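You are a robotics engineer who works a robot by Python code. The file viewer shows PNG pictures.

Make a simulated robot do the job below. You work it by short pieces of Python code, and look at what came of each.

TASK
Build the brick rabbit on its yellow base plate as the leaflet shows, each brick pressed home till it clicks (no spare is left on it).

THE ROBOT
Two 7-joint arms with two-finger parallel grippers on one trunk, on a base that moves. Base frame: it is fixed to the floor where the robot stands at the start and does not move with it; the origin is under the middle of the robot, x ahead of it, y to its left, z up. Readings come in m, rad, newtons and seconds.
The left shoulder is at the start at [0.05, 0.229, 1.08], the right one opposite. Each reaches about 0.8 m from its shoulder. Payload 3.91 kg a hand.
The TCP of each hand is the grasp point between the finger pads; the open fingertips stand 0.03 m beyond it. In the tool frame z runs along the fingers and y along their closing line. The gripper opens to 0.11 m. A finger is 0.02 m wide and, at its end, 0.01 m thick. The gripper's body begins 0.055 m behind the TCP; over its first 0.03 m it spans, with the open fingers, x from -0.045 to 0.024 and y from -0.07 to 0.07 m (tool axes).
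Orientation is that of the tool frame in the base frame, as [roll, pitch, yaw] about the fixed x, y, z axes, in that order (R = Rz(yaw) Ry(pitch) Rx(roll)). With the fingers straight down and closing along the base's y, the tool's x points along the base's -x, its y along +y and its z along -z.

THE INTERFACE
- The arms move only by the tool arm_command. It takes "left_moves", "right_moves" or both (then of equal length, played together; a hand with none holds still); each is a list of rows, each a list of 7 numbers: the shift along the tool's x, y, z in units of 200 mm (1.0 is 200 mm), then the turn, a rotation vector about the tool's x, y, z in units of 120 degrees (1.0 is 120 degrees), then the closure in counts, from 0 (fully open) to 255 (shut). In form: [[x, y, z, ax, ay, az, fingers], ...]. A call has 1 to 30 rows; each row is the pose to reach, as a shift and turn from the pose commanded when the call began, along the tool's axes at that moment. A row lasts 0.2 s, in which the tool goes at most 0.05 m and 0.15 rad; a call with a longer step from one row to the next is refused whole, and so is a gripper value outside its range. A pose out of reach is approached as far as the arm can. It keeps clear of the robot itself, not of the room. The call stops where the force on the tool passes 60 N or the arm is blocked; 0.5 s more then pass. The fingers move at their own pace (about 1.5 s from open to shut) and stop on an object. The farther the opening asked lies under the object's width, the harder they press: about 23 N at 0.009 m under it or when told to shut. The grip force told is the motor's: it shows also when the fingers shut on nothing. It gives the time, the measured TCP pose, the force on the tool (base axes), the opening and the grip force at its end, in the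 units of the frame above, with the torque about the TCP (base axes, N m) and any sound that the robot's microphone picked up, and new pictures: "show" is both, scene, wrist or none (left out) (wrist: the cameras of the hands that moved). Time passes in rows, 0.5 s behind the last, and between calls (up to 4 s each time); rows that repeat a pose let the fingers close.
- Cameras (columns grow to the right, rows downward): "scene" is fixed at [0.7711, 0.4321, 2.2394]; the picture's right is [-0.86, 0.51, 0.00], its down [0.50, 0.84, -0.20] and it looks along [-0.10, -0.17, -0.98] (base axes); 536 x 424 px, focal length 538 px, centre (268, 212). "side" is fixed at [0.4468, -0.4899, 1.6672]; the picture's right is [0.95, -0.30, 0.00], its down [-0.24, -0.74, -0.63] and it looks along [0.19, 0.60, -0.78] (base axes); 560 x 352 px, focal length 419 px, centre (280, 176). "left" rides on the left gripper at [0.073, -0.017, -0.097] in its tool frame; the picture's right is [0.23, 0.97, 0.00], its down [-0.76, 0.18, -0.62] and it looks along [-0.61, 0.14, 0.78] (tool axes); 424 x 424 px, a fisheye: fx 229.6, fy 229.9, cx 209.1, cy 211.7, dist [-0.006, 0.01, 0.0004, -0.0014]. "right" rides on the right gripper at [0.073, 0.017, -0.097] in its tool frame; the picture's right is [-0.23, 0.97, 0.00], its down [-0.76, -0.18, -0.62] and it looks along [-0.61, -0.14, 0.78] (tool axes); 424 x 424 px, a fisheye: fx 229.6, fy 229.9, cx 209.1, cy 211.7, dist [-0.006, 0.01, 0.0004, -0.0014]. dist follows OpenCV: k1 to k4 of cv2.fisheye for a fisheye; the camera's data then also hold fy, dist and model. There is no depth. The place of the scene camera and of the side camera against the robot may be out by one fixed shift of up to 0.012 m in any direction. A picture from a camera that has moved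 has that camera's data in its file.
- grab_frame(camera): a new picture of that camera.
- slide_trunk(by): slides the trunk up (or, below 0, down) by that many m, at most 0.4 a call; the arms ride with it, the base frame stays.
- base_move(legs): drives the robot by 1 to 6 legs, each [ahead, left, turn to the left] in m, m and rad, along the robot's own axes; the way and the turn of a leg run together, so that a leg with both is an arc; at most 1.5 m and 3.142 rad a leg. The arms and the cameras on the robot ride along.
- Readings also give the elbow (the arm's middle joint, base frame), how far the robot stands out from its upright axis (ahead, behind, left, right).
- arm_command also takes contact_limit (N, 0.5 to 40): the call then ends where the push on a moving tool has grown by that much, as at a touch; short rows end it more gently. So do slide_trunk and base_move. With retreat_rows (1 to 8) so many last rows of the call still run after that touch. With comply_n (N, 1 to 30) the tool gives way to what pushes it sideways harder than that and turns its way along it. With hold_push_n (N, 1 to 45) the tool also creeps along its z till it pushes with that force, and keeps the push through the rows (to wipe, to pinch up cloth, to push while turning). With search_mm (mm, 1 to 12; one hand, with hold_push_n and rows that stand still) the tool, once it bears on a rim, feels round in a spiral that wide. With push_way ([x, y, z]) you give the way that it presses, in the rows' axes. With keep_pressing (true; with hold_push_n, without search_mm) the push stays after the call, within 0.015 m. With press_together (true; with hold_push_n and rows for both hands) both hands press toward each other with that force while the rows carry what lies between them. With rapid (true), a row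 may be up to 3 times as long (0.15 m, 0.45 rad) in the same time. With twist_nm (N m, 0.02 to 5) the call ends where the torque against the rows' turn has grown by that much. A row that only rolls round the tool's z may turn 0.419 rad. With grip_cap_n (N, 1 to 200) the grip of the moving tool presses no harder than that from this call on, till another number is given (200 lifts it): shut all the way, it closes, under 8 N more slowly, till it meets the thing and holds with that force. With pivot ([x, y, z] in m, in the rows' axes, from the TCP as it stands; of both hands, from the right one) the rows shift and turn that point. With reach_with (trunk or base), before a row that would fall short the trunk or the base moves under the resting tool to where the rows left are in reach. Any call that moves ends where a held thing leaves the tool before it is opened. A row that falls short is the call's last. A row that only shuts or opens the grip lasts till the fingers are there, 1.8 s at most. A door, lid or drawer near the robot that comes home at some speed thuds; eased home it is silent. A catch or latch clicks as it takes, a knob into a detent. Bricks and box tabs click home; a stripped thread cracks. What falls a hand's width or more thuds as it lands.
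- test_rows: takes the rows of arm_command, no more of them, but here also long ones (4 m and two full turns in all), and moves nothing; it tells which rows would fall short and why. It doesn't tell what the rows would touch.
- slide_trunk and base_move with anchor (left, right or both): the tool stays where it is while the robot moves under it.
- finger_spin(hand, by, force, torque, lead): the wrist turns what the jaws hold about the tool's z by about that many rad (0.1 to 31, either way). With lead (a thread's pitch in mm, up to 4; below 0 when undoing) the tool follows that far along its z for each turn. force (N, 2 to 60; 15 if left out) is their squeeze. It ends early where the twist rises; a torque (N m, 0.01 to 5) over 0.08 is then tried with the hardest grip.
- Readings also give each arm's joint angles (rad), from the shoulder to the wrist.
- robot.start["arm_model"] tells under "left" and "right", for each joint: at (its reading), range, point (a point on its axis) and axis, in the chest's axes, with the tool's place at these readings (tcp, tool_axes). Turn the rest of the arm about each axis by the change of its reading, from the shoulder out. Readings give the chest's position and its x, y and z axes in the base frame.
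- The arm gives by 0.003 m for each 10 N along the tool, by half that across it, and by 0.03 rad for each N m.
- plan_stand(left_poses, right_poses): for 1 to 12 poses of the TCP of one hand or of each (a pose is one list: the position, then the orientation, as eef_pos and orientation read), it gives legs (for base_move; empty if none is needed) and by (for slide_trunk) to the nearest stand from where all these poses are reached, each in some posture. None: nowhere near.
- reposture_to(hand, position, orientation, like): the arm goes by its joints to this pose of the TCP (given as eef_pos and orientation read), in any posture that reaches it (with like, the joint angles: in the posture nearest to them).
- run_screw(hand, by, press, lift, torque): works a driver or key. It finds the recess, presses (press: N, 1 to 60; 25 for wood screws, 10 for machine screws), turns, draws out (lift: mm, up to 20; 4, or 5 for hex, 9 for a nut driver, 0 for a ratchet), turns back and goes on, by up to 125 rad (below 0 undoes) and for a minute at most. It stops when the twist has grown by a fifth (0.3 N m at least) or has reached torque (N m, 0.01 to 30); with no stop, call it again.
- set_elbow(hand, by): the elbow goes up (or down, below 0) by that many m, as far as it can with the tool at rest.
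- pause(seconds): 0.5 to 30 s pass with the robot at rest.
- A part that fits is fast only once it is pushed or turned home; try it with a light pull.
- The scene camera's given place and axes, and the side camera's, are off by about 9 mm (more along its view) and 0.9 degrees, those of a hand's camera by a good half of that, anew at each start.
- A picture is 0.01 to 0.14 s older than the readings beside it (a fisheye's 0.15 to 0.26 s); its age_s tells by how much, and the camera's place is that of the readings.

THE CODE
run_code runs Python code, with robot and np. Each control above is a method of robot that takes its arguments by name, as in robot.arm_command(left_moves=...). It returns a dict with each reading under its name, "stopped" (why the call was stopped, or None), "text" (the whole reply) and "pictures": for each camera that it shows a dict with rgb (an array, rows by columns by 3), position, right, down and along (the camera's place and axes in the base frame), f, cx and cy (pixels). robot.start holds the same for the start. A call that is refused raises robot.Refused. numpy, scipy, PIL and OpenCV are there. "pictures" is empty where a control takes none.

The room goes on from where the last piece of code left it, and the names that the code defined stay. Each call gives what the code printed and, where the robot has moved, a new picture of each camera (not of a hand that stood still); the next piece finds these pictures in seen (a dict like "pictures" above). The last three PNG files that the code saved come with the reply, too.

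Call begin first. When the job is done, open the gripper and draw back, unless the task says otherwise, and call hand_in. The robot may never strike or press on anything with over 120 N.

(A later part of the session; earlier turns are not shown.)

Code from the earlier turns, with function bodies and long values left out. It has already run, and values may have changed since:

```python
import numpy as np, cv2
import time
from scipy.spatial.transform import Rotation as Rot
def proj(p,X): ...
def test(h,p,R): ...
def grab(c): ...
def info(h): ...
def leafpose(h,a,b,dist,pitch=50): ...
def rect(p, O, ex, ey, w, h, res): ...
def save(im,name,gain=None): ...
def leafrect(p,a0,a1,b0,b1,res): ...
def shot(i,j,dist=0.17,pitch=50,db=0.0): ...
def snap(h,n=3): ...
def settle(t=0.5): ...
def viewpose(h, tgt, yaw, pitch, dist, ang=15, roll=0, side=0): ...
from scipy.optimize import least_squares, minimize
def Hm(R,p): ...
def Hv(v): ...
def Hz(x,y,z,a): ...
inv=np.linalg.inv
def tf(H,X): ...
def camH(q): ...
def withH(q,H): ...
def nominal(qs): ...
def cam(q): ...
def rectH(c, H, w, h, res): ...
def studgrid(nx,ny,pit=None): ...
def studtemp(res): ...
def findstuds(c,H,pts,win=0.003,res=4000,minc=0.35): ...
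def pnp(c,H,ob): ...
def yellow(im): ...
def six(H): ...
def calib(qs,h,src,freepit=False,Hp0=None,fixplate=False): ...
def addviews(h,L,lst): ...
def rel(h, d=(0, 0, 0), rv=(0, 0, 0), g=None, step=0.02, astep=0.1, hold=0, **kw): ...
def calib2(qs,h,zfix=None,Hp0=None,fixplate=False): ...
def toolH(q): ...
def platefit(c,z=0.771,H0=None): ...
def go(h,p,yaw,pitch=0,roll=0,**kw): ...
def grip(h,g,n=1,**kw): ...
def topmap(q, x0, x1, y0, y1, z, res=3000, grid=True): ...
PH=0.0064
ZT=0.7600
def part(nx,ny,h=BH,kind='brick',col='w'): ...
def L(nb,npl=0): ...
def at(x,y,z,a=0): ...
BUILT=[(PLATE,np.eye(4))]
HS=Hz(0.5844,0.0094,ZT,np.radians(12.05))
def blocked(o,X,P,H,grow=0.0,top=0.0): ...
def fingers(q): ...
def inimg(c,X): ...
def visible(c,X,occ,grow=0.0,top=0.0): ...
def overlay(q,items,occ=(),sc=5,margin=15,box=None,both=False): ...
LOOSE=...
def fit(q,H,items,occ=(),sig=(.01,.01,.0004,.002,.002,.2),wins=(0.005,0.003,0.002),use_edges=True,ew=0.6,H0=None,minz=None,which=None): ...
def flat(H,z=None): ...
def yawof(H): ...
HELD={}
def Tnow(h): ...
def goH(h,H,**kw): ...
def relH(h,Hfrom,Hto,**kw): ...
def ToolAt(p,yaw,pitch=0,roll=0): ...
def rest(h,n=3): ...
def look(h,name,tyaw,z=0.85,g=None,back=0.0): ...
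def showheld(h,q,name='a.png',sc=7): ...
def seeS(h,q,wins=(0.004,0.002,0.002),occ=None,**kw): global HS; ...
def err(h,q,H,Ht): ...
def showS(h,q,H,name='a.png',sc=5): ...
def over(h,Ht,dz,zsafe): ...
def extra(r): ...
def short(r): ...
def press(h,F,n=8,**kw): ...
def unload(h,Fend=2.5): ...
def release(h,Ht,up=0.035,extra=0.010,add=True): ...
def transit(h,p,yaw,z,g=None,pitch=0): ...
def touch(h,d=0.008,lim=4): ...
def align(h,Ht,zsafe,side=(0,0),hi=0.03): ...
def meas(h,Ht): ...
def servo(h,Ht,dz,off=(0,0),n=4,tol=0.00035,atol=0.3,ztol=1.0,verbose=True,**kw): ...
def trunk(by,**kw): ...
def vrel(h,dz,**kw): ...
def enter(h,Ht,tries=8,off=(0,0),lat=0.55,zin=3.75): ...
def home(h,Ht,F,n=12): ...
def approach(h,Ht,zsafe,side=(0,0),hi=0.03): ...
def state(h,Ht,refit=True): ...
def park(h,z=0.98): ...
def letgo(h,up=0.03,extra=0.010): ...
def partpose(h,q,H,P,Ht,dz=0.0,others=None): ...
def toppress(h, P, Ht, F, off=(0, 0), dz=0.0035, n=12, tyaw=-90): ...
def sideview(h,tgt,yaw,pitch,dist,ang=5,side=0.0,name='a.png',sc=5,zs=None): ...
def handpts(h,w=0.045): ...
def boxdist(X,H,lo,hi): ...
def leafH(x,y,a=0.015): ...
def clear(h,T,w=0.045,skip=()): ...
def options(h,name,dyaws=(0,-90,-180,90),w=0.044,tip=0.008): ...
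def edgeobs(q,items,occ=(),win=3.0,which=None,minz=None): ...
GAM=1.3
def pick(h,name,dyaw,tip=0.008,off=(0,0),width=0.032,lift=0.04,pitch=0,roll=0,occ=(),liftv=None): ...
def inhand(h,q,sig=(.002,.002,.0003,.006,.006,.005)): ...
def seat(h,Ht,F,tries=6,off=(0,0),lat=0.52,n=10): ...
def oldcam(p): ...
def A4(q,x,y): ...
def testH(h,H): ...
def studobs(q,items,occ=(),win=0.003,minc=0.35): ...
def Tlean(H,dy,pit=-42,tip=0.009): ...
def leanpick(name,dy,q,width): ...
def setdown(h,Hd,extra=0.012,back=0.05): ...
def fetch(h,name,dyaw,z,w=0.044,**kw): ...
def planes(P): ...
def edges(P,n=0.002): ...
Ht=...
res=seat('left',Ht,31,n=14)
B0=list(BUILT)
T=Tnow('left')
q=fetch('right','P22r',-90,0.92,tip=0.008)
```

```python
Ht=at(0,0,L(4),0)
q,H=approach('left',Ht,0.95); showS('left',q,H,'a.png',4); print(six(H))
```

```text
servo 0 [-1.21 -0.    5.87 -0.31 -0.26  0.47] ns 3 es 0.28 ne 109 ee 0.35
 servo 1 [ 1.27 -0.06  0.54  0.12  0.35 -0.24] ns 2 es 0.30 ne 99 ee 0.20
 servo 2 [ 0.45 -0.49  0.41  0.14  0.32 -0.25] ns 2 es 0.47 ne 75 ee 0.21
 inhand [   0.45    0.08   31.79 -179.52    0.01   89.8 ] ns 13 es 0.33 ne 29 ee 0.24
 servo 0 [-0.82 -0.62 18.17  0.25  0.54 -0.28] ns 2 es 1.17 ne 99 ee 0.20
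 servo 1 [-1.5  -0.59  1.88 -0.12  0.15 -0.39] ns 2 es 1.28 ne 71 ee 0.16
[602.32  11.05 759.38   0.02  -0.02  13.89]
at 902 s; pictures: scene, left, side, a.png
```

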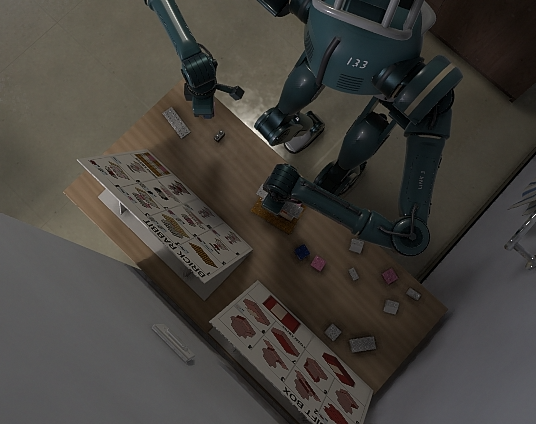

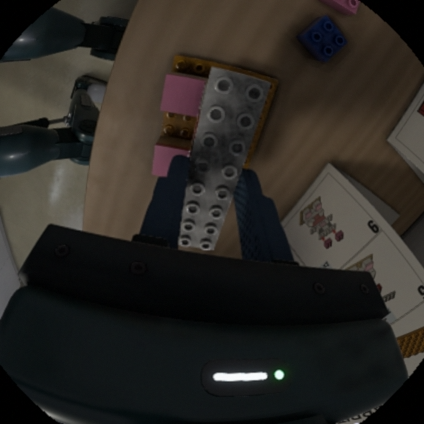

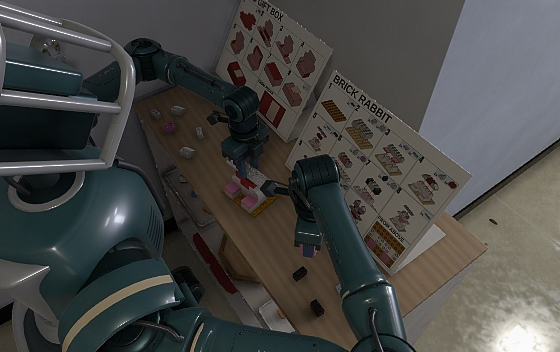

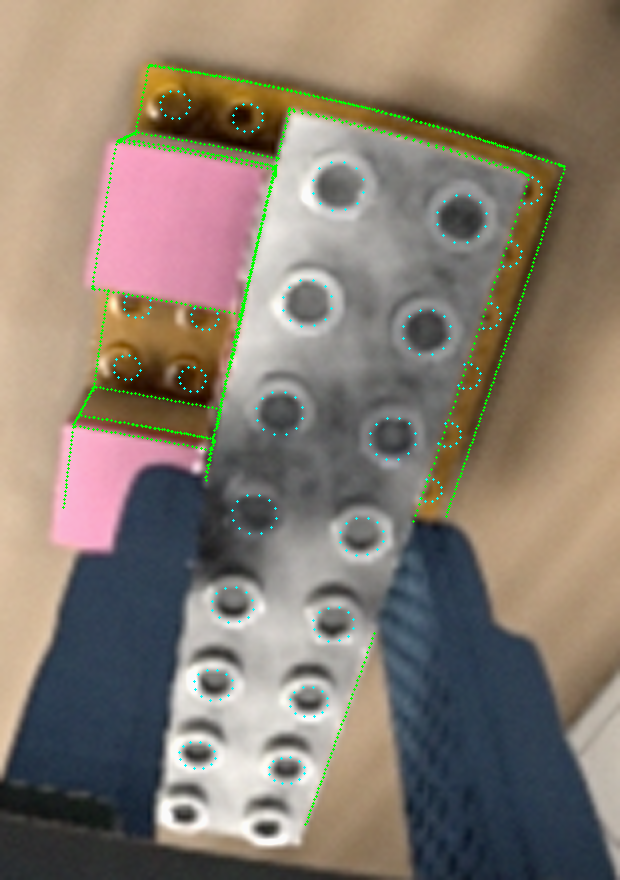

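```python
def rays(c,U):
    xd=(U[:,0]-c['cx'])/c['f'];yd=(U[:,1]-c['cy'])/c['fy'];rd=np.hypot(xd,yd);th=rd.copy();k=c['dist']
    for _ in range(5): th=rd/(1+k[0]*th**2+k[1]*th**4+k[2]*th**6+k[3]*th**8)
    s_=np.sin(th)/np.maximum(rd,1e-9)
    return (xd*s_)[:,None]*c['right']+(yd*s_)[:,None]*c['down']+np.cos(th)[:,None]*c['along']
def cast(c,U,objs):
    d=rays(c,U);o=c['position'];best=np.full(len(U),9.);oid=np.full(len(U),-1);nrm=np.tile([0,0,1.],(len(U),1))
    for k,(P,H) in enumerate(objs):
        oo=H[:3,:3].T@(o-H[:3,3]);dd=d@H[:3,:3];pl=planes(P);N=np.array([p[0] for p in pl],float);b=np.array([p[1] for p in pl])+0.00012
        den=dd@N.T;den=np.where(np.abs(den)<1e-12,1e-12,den);t=(b-N@oo)/den
        ti=np.where(den<0,t,-9);to=np.where(den>0,t,9).min(1);f=ti.argmax(1);ti=ti.max(1)
        m=(to>ti)&(ti>0)&(ti<best);best[m]=ti[m];oid[m]=k;nrm[m]=(N/np.linalg.norm(N,axis=1)[:,None])[f[m]]@H[:3,:3].T
    return oid,nrm,best
def edgeobs(q,items,occ=(),win=3.0,which=None,minz=None,dbg=False):
    c=cam(q);out=[];fo=fingers(q);objs=list(items)+list(occ)+fo;ni=len(items)
    img=(np.maximum(q['rgb'],0).astype(np.float32)/100)**GAM
    ts=np.arange(-win-0.5,win+0.51,0.25)
    cols=np.array([ord(o[0].get('col','f')) for o in objs]+[0])
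    Xs=[];Us=[];Ns=[];Is=[];Ks=[];Ws=[]
    for k,(P,H) in enumerate(items):
        if which is not None and k not in which: continue
        X,D,I=edges(P);W=tf(H,X);U=proj(c,W);T=proj(c,tf(H,X+1e-4*D))-U;T/=np.linalg.norm(T,axis=1)[:,None]
        Xs.append(X);Us.append(U);Ns.append(np.c_[-T[:,1],T[:,0]]);Is.append(I+100*k);Ws.append(W)
    X,U,N,I,W=map(np.concatenate,(Xs,Us,Ns,Is,Ws))
    v=visible(c,W,objs,-0.0003);X,U,N,I,W=X[v],U[v],N[v],I[v],W[v]
    if not len(X): return []
    R_=[cast(c,U+t*N,objs) for t in(-2.8,-0.6,0.6,2.8)];dist=np.linalg.norm(W-c['position'],axis=1)
    same=lambda a,b:(cols[a[0]]==cols[b[0]])&((a[1]*b[1]).sum(1)>0.95)&(np.abs(a[2]-b[2])<0.012)
    v=same(R_[0],R_[1])&same(R_[2],R_[3])&~same(R_[1],R_[2])
    for r_ in R_: v&=~((r_[0]>=ni)&(r_[2]<dist+0.002))
    v&=(R_[1][0]==I//100)|(R_[2][0]==I//100)
    # drop duplicates
    idx=np.where(v)[0];seen_={}
    for i in idx:
        key=tuple(np.round(W[i]/0.0015).astype(int))
        if key in seen_ and seen_[key]!=I[i]: v[i]=False
        else: seen_[key]=I[i]
    for e in np.unique(I[v]):
        idx=np.where(v&(I==e))[0]
        for run in np.split(idx,np.where(np.linalg.norm(np.diff(W[idx],axis=0),axis=1)>0.003)[0]+1):
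            if len(run)<2: continue
            run=run[1:-1] if len(run)>5 else run
            for ch in np.array_split(run,max(1,len(run)//3)):
                S=(U[ch][:,None]+ts[None,:,None]*N[ch][:,None]).astype(np.float32)
                pr=cv2.remap(img,S[...,0],S[...,1],cv2.INTER_CUBIC).mean(0)
                g=np.linalg.norm(pr[4:]-pr[:-4],axis=1);j=g.argmax()
                ps=10*np.maximum(pr,0)**(0.5/GAM);gs=np.linalg.norm(ps[4:]-ps[:-4],axis=1)
                if j in(0,len(g)-1) or gs[j]<0.35: continue
                t=ts[j+2]+0.25*0.5*(g[j-1]-g[j+1])/(g[j-1]-2*g[j]+g[j+1])
                m=ch[len(ch)//2];out.append((e//100,X[m],U[m]+t*N[m],N[m],gs[j]))
    return out
def seeS(h,q,wins=(0.004,0.003,0.002),occ=None,**kw):
    global HS
    if occ is None: occ=[(HELD[h]['P'],toolH(q)@HELD[h]['G'])] if h in HELD else []
    H,t=fit(q,HS,BUILT,occ,sig=(.01,.01,.0008,.002,.002,.1),wins=wins,ew=0.45,edge0=True,**kw)
    HS=flat(H,ZT);return H,t
def fit(q,H,items,occ=(),sig=(.01,.01,.0004,.002,.002,.2),wins=(0.005,0.003,0.002),use_edges=True,ew=0.6,H0=None,minz=None,which=None,edge0=False):
    global LASTOBS
    c=cam(q);H0=H.copy() if H0 is None else H0;sig=np.array(sig);v=np.r_[(inv(H0)@H)[:3,3],Rot.from_matrix((inv(H0)@H)[:3,:3]).as_rotvec()]
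    for it,win in enumerate(wins):
        H=H0@Hv(v);its=[(P,H@Hp) for P,Hp in items]
        so=studobs(q,its,occ,win)
        eo=edgeobs(q,its,occ,max(1.5,win*230/np.linalg.norm(H[:3,3]-c['position'])*0.8),which,minz) if use_edges and (it>0 or len(so)<(8 if edge0 else 3)) else []
        SX=np.array([tf(items[k][1],p) for k,p,u,s_ in so]).reshape(-1,3);SU=np.array([o[2] for o in so]).reshape(-1,2)
        EX=np.array([tf(items[o[0]][1],o[1]) for o in eo]).reshape(-1,3);EU=np.array([o[2] for o in eo]).reshape(-1,2);EN=np.array([o[3] for o in eo]).reshape(-1,2)
        k_=3.0 if it==0 else 1.0
        def f(dv):
            H=H0@Hv(v+dv);a=(proj(c,tf(H,SX))-SU).ravel()/0.3;b=((proj(c,tf(H,EX))-EU)*EN).sum(1)/ew
            r=np.r_[a,b]/k_;r=np.sign(r)*np.sqrt(2*np.log1p(r*r/2))
            return np.r_[r,(v+dv)/sig]
        v=v+least_squares(f,np.zeros(6),x_scale=[.001]*3+[.01]*3).x
    H=H0@Hv(v);LASTOBS=(SU,EU)
    es=np.sqrt(np.mean((proj(c,tf(H,SX))-SU)**2)) if len(so) else 0;ee=np.median(np.abs(((proj(c,tf(H,EX))-EU)*EN).sum(1))) if len(eo) else 0
    return H,'ns %d es %.2f ne %d ee %.2f'%(len(so),es,len(eo),ee)
def showS(h,q,H,name='a.png',sc=5,obs=False):
    its=[(P,H@Hp) for P,Hp in BUILT]+([(HELD[h]['P'],toolH(q)@HELD[h]['G'])] if h in HELD else [])
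    c=cam(q);U=np.vstack([proj(c,tf(Hh,edges(P)[0])) for P,Hh in its]);box=np.clip(np.r_[U.min(0)-12,U.max(0)+12].astype(int),0,424)
    im=overlay(q,its,sc=sc,box=box,both=obs)
    if obs:
        im=im.copy()
        for u,v in np.vstack(LASTOBS): cv2.circle(im,(int((u-box[0]+.5)*sc),int((v-box[1]+.5)*sc)),2,(255,0,0),-1)
    save(im,name,1)
t0=time.time();H,t=seeS('left',q,wins=(0.005,0.003,0.002,0.002));print(six(H),t,six(err('left',q,H,Ht)),time.time()-t0);showS('left',q,H,'a.png',4,True)
```

```text
[600.5   10.55 759.11   0.01   0.05  13.66] ns 2 es 0.16 ne 72 ee 0.18 [ 0.27 -0.56 10.15 -0.11  0.09 -0.17] 0.5854871273040771
at 902 s; pictures: a.png
```

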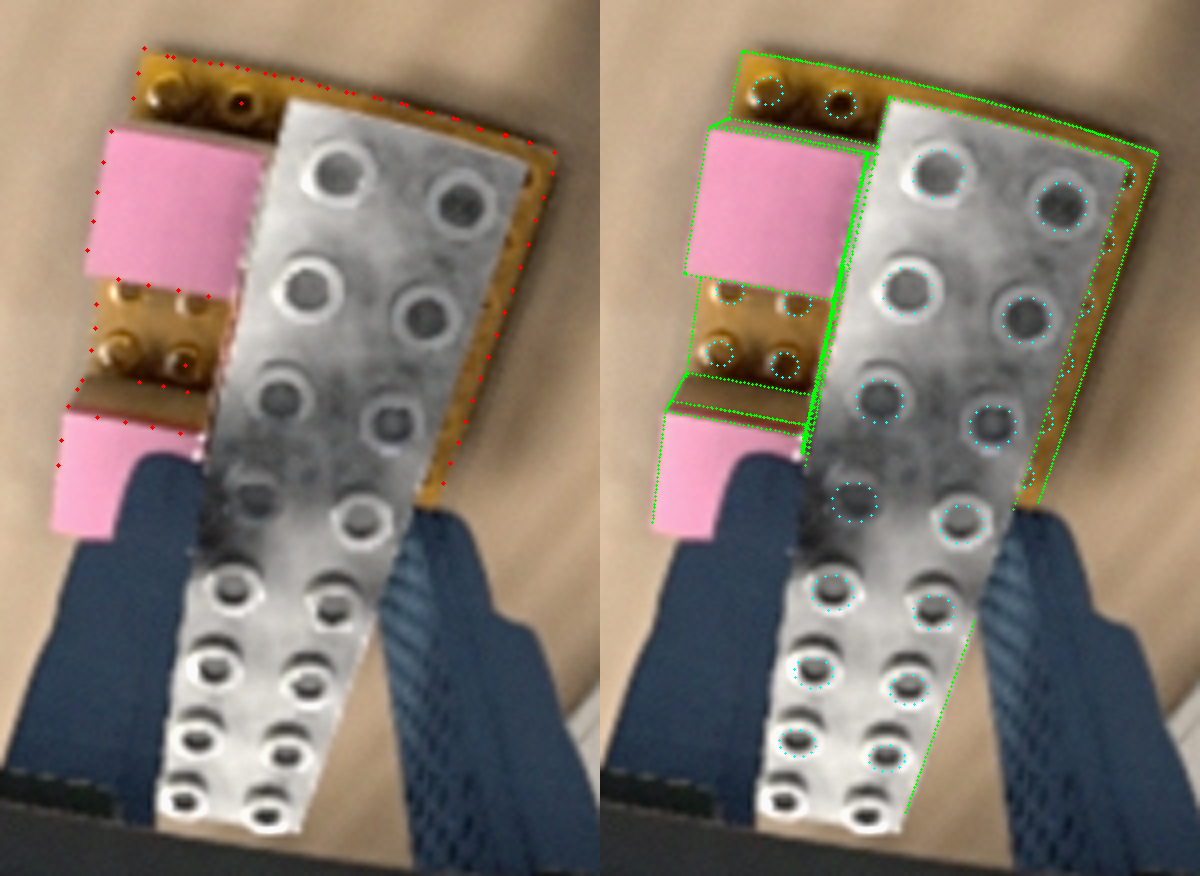

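```python
res=seat('left',Ht,25,n=12);print(res)
```

```text
servo 7 [ 0.19 -0.2  -0.29 -0.21 -0.43  0.1 ] ns 2 es 0.33 ne 73 ee 0.16
 down [-0.46 -0.17  4.6  -0.17 -0.36  0.01] F [-0.7, 0.7, 3.9]
 press 25 F [-4.0, 2.8, 25.2] z 0.8733 heard: click
 inhand [   0.57   -0.01   31.52 -178.94   -0.36   89.8 ] ns 13 es 0.33 ne 32 ee 0.17
 state [-0.52 -0.3   0.86  0.42 -0.28  0.04] ns 2 es 0.37 ne 67 ee 0.16 F [-3.4, 2.7, 24.1] Tq [0.1, 0.12, -0.05] S [601.18  12.08  13.35]
click
at 915 s; pictures: scene, left, side
```

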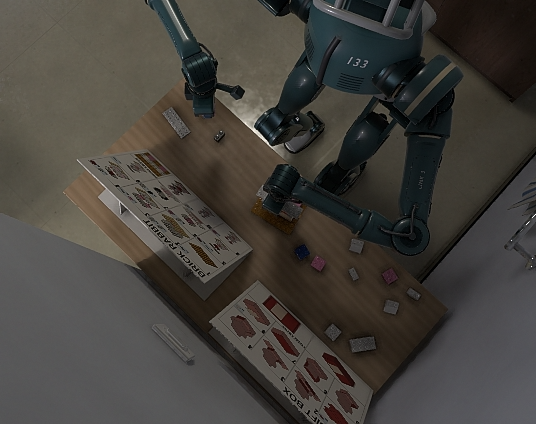

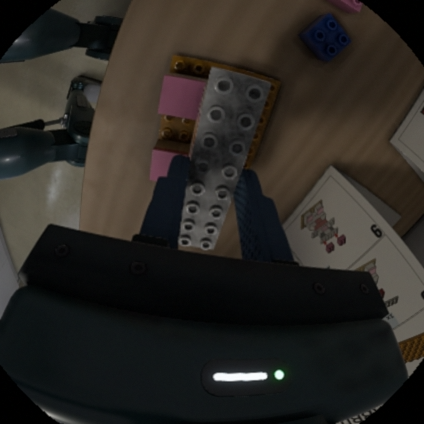

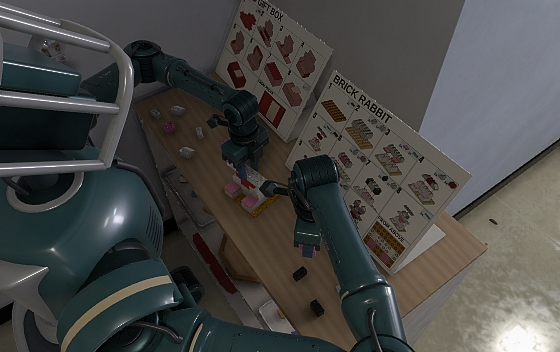

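```python
d=letgo('left')
ok=toppress('left',d['P'],Ht,34,dz=0.0005,n=10)
unload('left'); vrel('left',0.05); BUILT.append((d['P'],Ht));LOOSE.pop(d['name'],None)
go('left',[0.54,0.02,0.96],0,10,fix=0,g=0)
sideview('left',tf(HS,[-0.01,0,0.05]),13,55,0.21,ang=12,side=0.1,sc=4); info('left')
```

```text
unloaded [ 1.4 -0.4  3.3]
 tip at [-1.0515 -0.3551  4.1681]
 press 34 F [-3.9, 2.4, 31.3] z 0.8832 
 tip at [-0.8379 -0.3674  0.4052] [-5.5, 2.3, 31.9] [0.21, 0.16, 0.0]
 unloaded [0.  0.1 2.6]
[ 0.5226 -0.0111  0.8958] left hand would fall short: row 4, 5 (row 4: joint 4 at its end (1 is at the shoulder); short by 0.005 m and 0.052 rad; 
left T [0.5401 0.0223 0.9577] z [ 0.178   0.0045 -0.984 ] y [-0.0004  1.      0.0045] F [0.7, 0.1, -0.1] w 0.11 gf 0.1 elb [0.483  0.3165 1.0885] q [1.487, 0.735, -1.318, 2.3, 1.473, -1.758, 1.531]
at 937 s; pictures: scene, left, side
```

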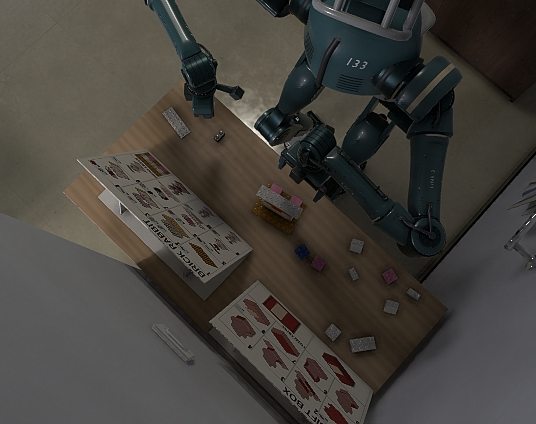

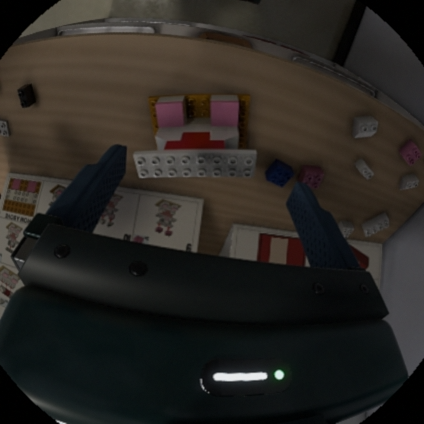

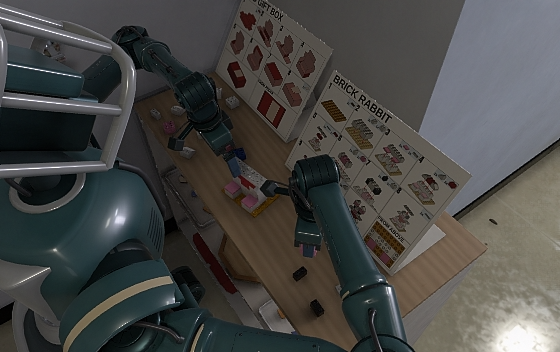

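```python
sideview('left',tf(HS,[-0.01,0,0.055]),13,38,0.21,ang=22,side=0.1,sc=5); info('left')
```

```text
[ 0.5297 -0.0095  0.888 ] every row is in reach
[600.85  11.93 759.05   0.09   0.07  13.15] ns 19 es 0.39 ne 177 ee 0.20
left T [ 0.5284 -0.0115  0.8879] z [ 0.5995  0.1358 -0.7888] y [-0.2245  0.9745 -0.0028] F [-1.0, -0.6, 0.6] w 0.11 gf 0.1 elb [0.5316 0.2375 1.0839] q [1.522, 0.443, -1.812, 2.457, 0.819, -1.857, 2.218]
at 939 s; pictures: scene, left, side, a.png
```

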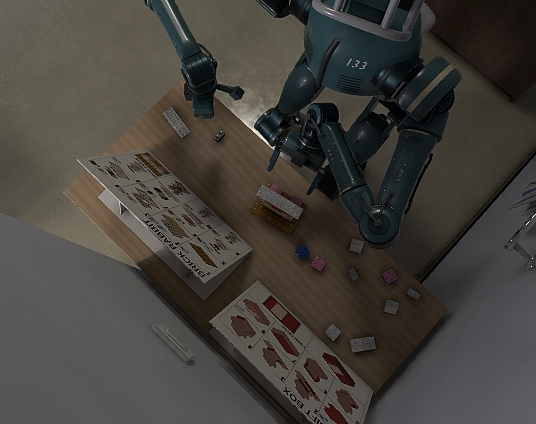

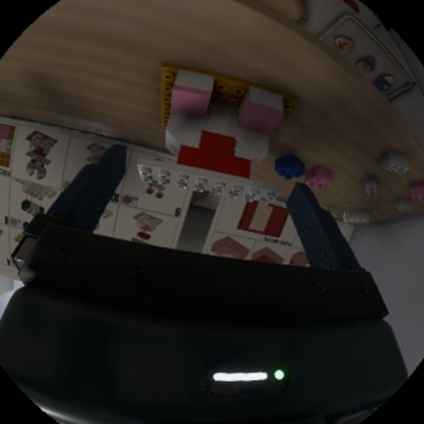

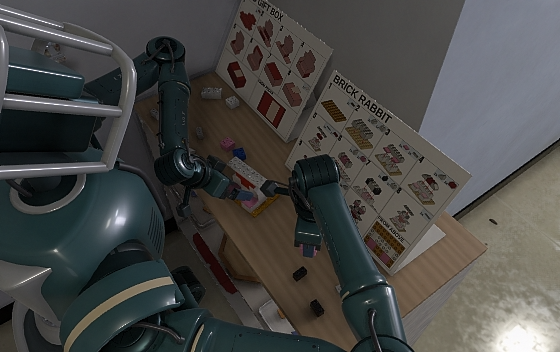

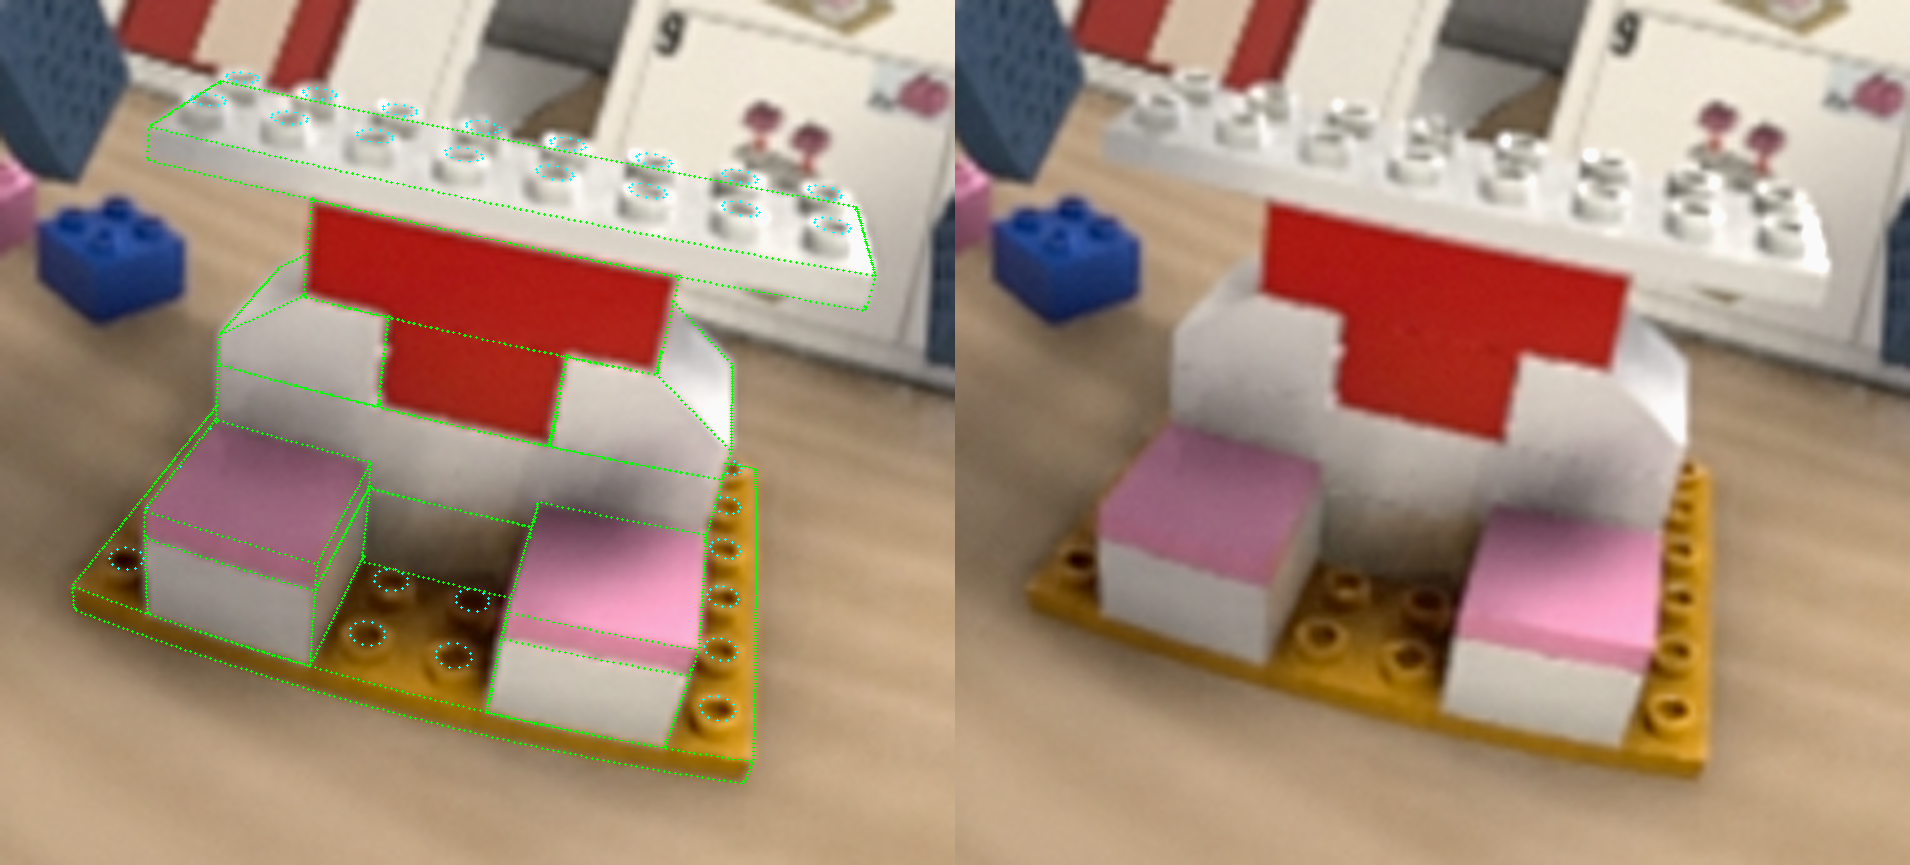

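```python
go('left',[0.53,0.03,0.96],0,15,fix=0); park('left',0.98)
Ht=at(0,0,L(4,1),0)
q,H=approach('right',Ht,0.96); showS('right',q,H,'a.png',4,True)
res=seat('right',Ht,17);print(res)
if res=='click': q,H=release('right',Ht); showS('right',q,H,'b.png',4)
```

```text
servo 0 [ 0.15 -0.12  3.17 -0.12  0.43 -0.13] ns 19 es 0.19 ne 59 ee 0.15
 servo 1 [ 0.13 -0.25  0.81  0.13 -0.11 -0.2 ] ns 19 es 0.24 ne 76 ee 0.15
 inhand [  0.9    0.1   38.25 179.79  -0.01  90.02] ns 4 es 0.46 ne 17 ee 0.18
 servo 0 [ 0.1  -0.22 19.81  0.02 -0.1  -0.24] ns 19 es 0.24 ne 77 ee 0.18
 servo 1 [-1.16  0.37  0.08  0.05  0.06  0.36] ns 20 es 0.23 ne 76 ee 0.16
 servo 2 [ 0.18 -0.18 -0.16  0.12 -0.01 -0.11] ns 20 es 0.28 ne 74 ee 0.23
 down [-0.05 -0.38  3.55  0.12 -0.03  0.19] F [0.3, -0.1, 2.1]
 press 17 F [0.0, -2.0, 16.4] z 0.8885 heard: click
 inhand [  0.88   0.09  38.32 179.8   -0.04  90.06] ns 4 es 0.48 ne 16 ee 0.21
 state [-0.02 -0.25  0.17  0.15 -0.13  0.09] ns 23 es 0.24 ne 72 ee 0.14 F [0.7, -2.5, 16.6] Tq [-0.06, -0.01, 0.02] S [601.06  11.76  12.7 ]
click
 unloaded [-0.2 -1.2  3. ]
 placed [ 0.13  0.26  0.55  0.25 -0.52  0.09] ns 4 es 0.09 ne 18 ee 0.21 | S [601.68  11.48  12.66] ns 27 es 0.25 ne 109 ee 0.19
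at 966 s; pictures: scene, right, left, side, a.png, b.png
```

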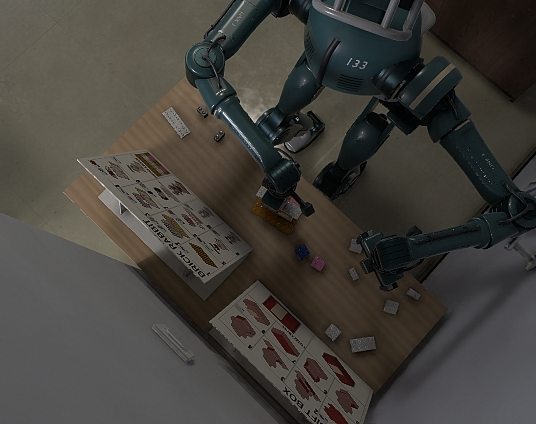

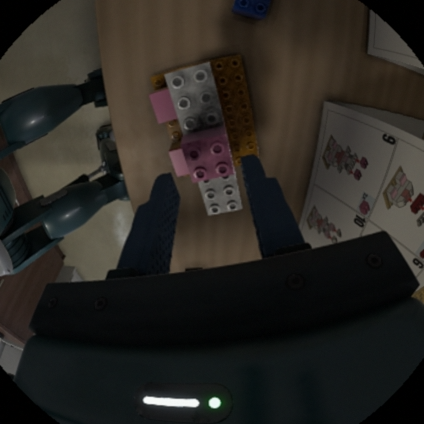

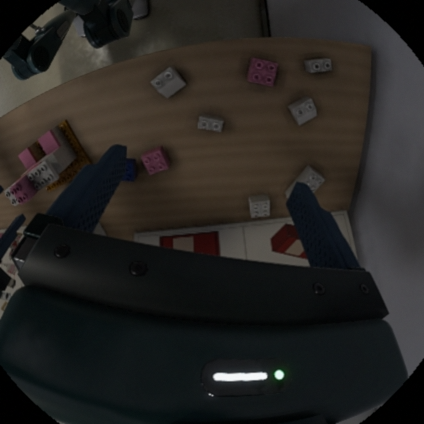

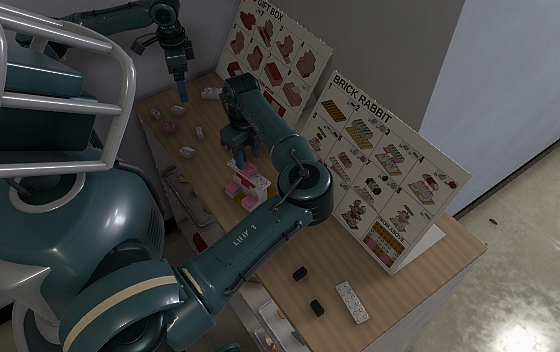

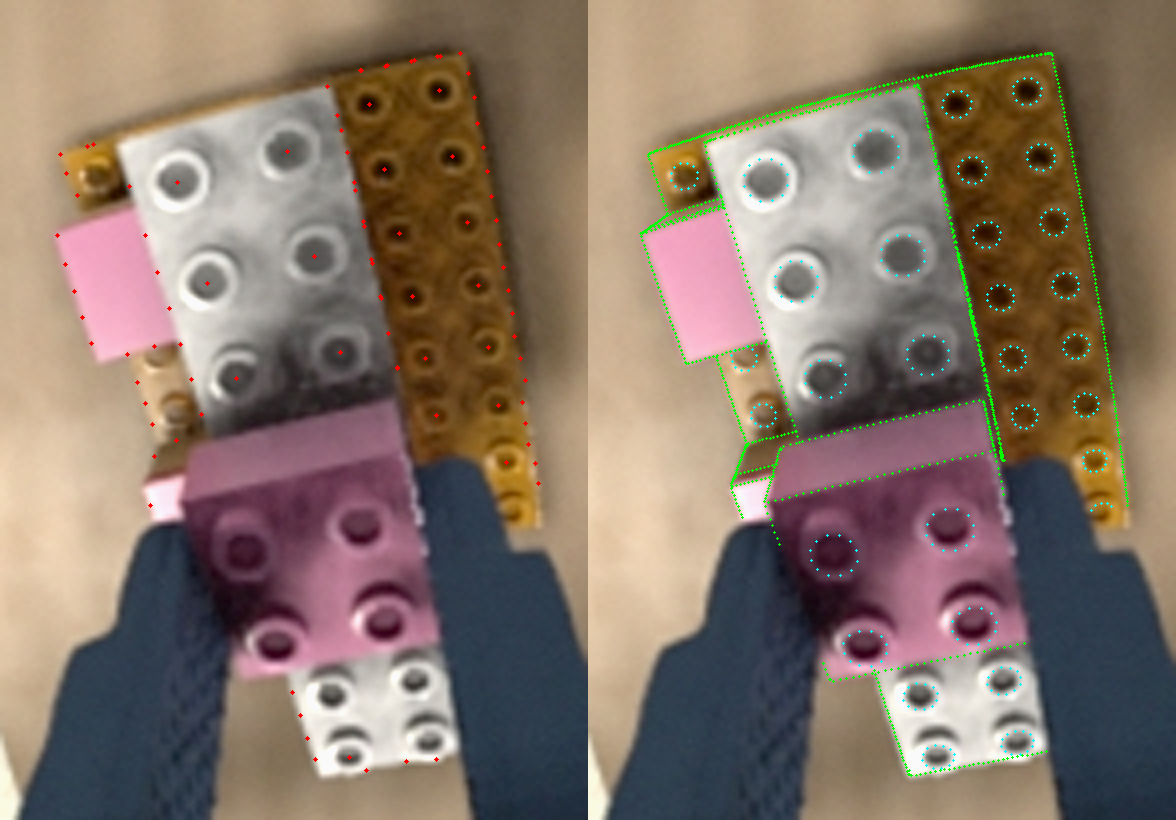

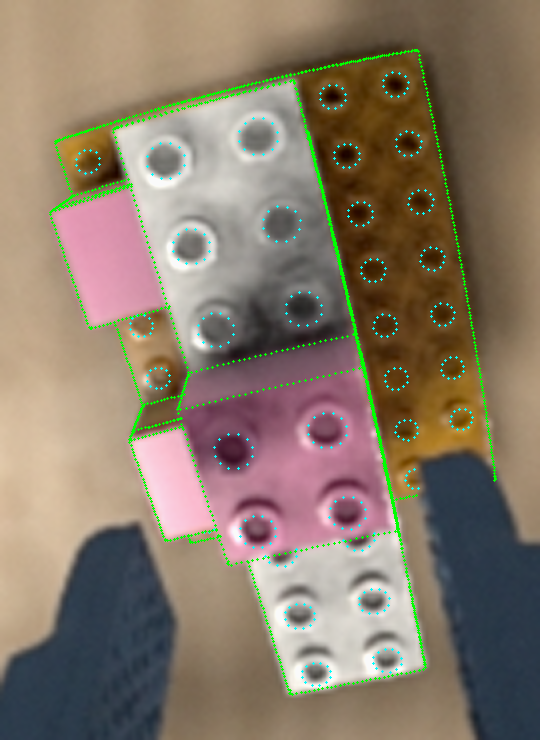

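```python
park('right',0.99)
q=fetch('left','W12a',-90,0.93,tip=0.007,off=(0,0.005))
Ht=at(0,24,L(4,1),0)
q,H=approach('left',Ht,0.98,side=(0,0.002)); showS('left',q,H,'a.png',4,True)
```

```text
{'leaf': 153, 'wall': 173, 'table': 7, 'tower': 126, 'S2': 24}
look W12a [589.67 284.8  759.37  -0.01   0.    71.84] ns 2 es 0.03 ne 19 ee 0.23
 pre [590.16 284.46 759.6   -0.02  -0.    71.77] ns 2 es 0.22 ne 16 ee 0.62
 open [  -4.49    0.5    36.92 -179.91    0.21   89.6 ] ns 2 es 0.43 ne 17 ee 0.45
left T [0.5853 0.2851 0.7968] z [-0.0002 -0.0037 -1.    ] y [ 0.3142  0.9494 -0.0036] F [-0.6, -0.2, -0.5] w 0.0306 gf 22.8 elb [0.3312 0.4174 1.0785] q [1.265, 1.332, -1.6, 1.852, 1.408, -1.276, 0.223]
 inhand [  -4.15    0.04   37.   -179.83   -0.02   90.09] ns 2 es 0.70 ne 9 ee 0.46
 servo 0 [-0.01  1.69  5.96  0.04  0.19 -0.18] ns 15 es 0.26 ne 46 ee 0.19
 servo 1 [-0.02 -0.36  0.4   0.09  0.25 -0.22] ns 15 es 0.33 ne 48 ee 0.16
 inhand [  -4.45    0.     37.01 -179.85   -0.06   89.97] ns 2 es 0.23 ne 10 ee 0.24
 servo 0 [-0.05 -0.8  19.32  0.07  0.27 -0.13] ns 15 es 0.37 ne 49 ee 0.19
 servo 1 [ 0.29 -0.15 -0.43 -0.04 -0.1   0.38] ns 8 es 0.31 ne 39 ee 0.25
at 988 s; pictures: scene, right, left, side, b.png, a.png
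```

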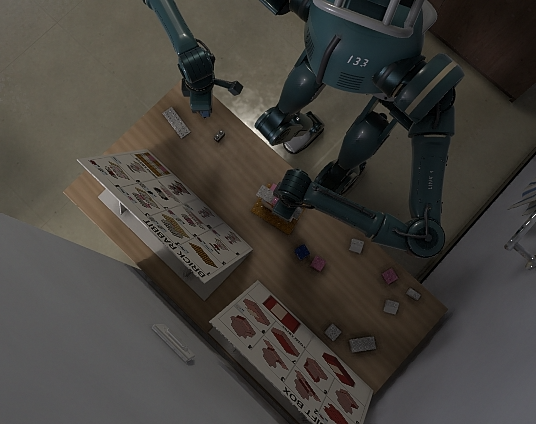

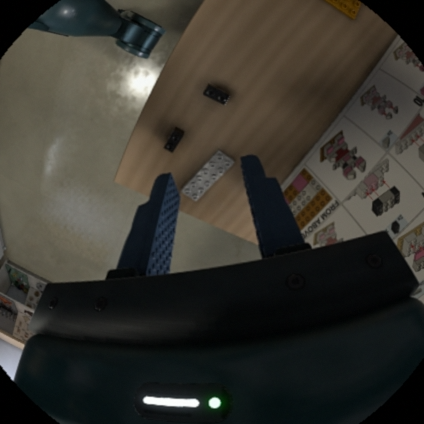

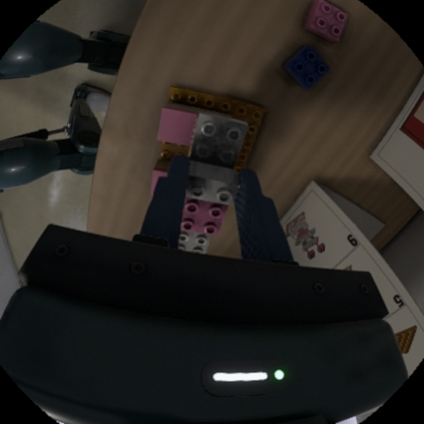

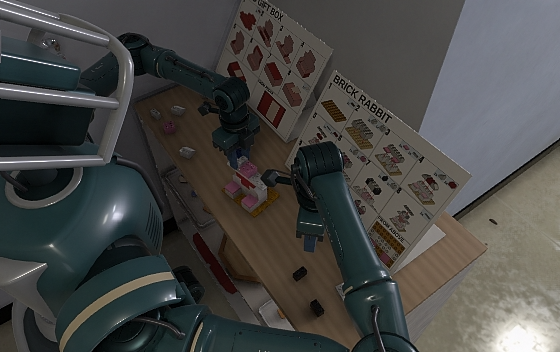

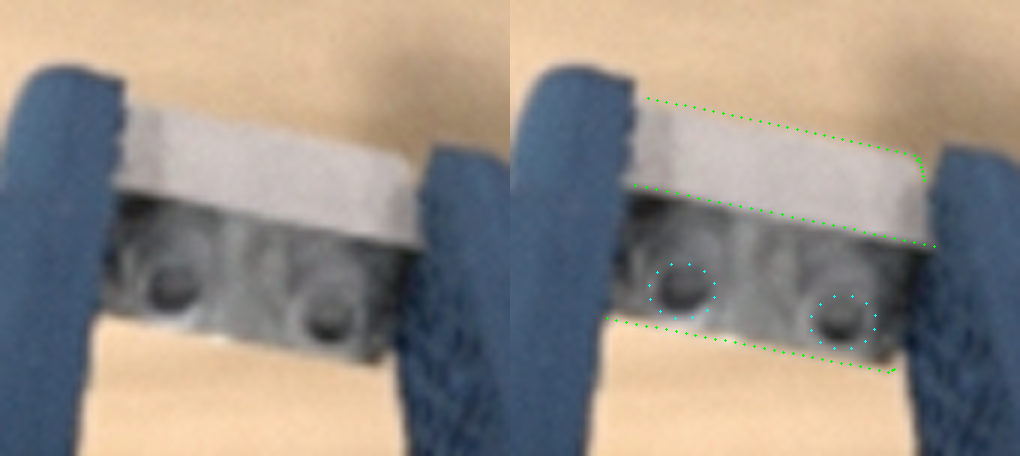

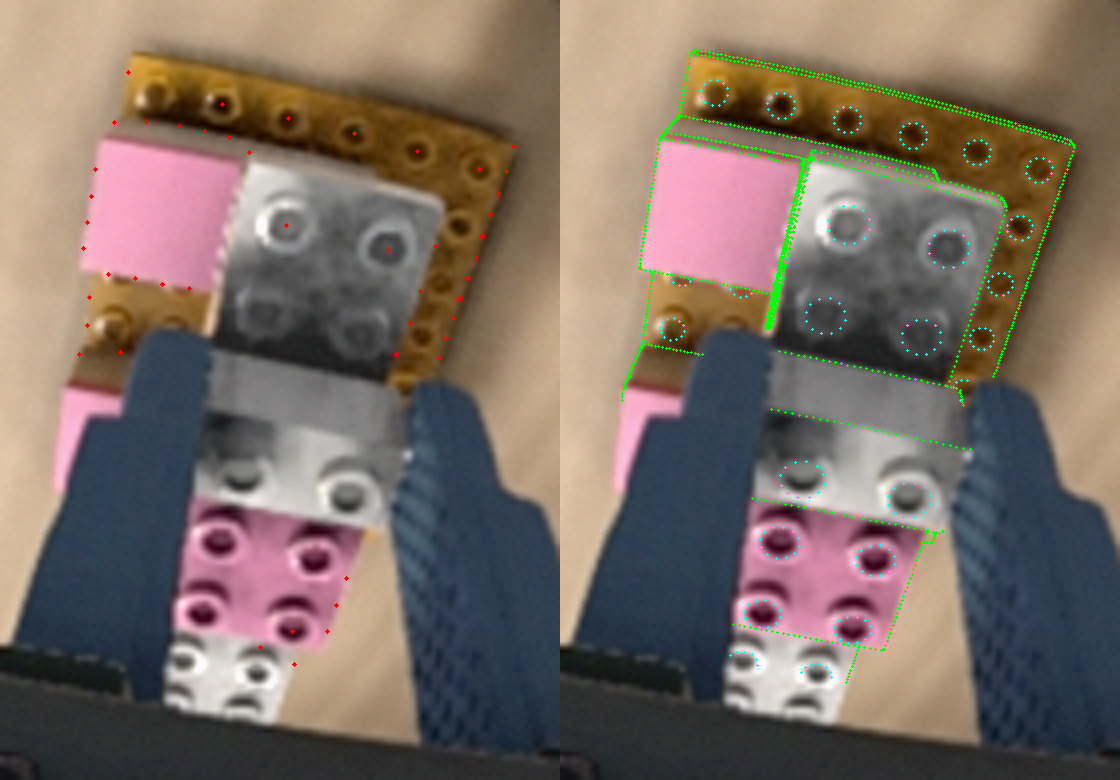

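```python
res=seat('left',Ht,13,off=(0,0.0001));print(res)
if res=='click':
    q,H=release('left',Ht); showS('left',q,H,'c.png',4)
    q=fetch('left','W12b',-90,0.97,tip=0.007,off=(0,-0.005))
    Ht=at(0,-24,L(4,1),0)
    q,H=approach('left',Ht,0.98,side=(0,-0.002)); showS('left',q,H,'a.png',4,True)
```

```text
servo 3 [-0.17  0.31  0.07 -0.06 -0.04  0.29] ns 10 es 0.38 ne 43 ee 0.19
 down [-0.12 -0.09  3.58 -0.14 -0.14  0.4 ] F [0.2, 0.1, 3.8]
 press 13 F [-2.0, 1.1, 13.5] z 0.8866 heard: click
 inhand [  -5.11    0.01   38.57 -179.26   -0.5    89.93] ns 2 es 0.09 ne 11 ee 0.29
 state [-0.12 -0.72 -0.75  0.42  0.22  0.44] ns 12 es 0.31 ne 41 ee 0.28 F [-2.6, 1.4, 12.9] Tq [-0.02, 0.1, 0.0] S [600.85  10.95  12.77]
click
 unloaded [-0.8  0.   1.7]
 placed [-0.17  0.07  0.4   0.03 -0.25  0.1 ] ns 2 es 0.04 ne 7 ee 0.14 | S [601.42  12.08  12.91] ns 21 es 0.26 ne 85 ee 0.21
{'leaf': 226, 'wall': 17, 'table': 7, 'tower': 298, 'P22b': 17}
look W12b [513.96 437.28 759.87  -0.01  -0.   100.82] ns 2 es 0.07 ne 19 ee 0.24
 pre [513.98 437.81 759.63  -0.02  -0.    99.68] ns 2 es 0.21 ne 18 ee 0.20
 open [   5.21   -0.58   37.37 -179.88    0.4    89.49] ns 2 es 0.33 ne 18 ee 0.17
left T [0.5201 0.4397 0.7971] z [ 0.0031 -0.0062 -1.    ] y [-0.1717  0.9851 -0.0066] F [-0.3, -0.4, 0.5] w 0.0306 gf 23.5 elb [0.245  0.4297 1.1073] q [1.07, 1.628, -1.491, 1.669, 1.564, -1.147, 0.213]
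 inhand [   5.11    0.01   37.44 -179.82   -0.07   89.94] ns 2 es 0.65 ne 14 ee 0.17
 servo 0 [ 1.13  0.32  5.48 -0.5   0.31 -0.06] ns 16 es 0.29 ne 128 ee 0.17
 servo 1 [ 0.18  0.16  0.72  0.18  0.07 -0.08] ns 15 es 0.28 ne 91 ee 0.16
 inhand [   4.97    0.     37.4  -179.85    0.17   90.06] ns 2 es 1.15 ne 15 ee 0.27
 servo 0 [ 0.2   0.05 19.8   0.15 -0.16 -0.23] ns 15 es 0.27 ne 88 ee 0.16
 servo 1 [ 0.08 -0.1  -0.01  0.23 -0.07  0.24] ns 16 es 0.33 ne 74 ee 0.19
at 1025 s; pictures: scene, left, side, c.png, b.png, a.png
```

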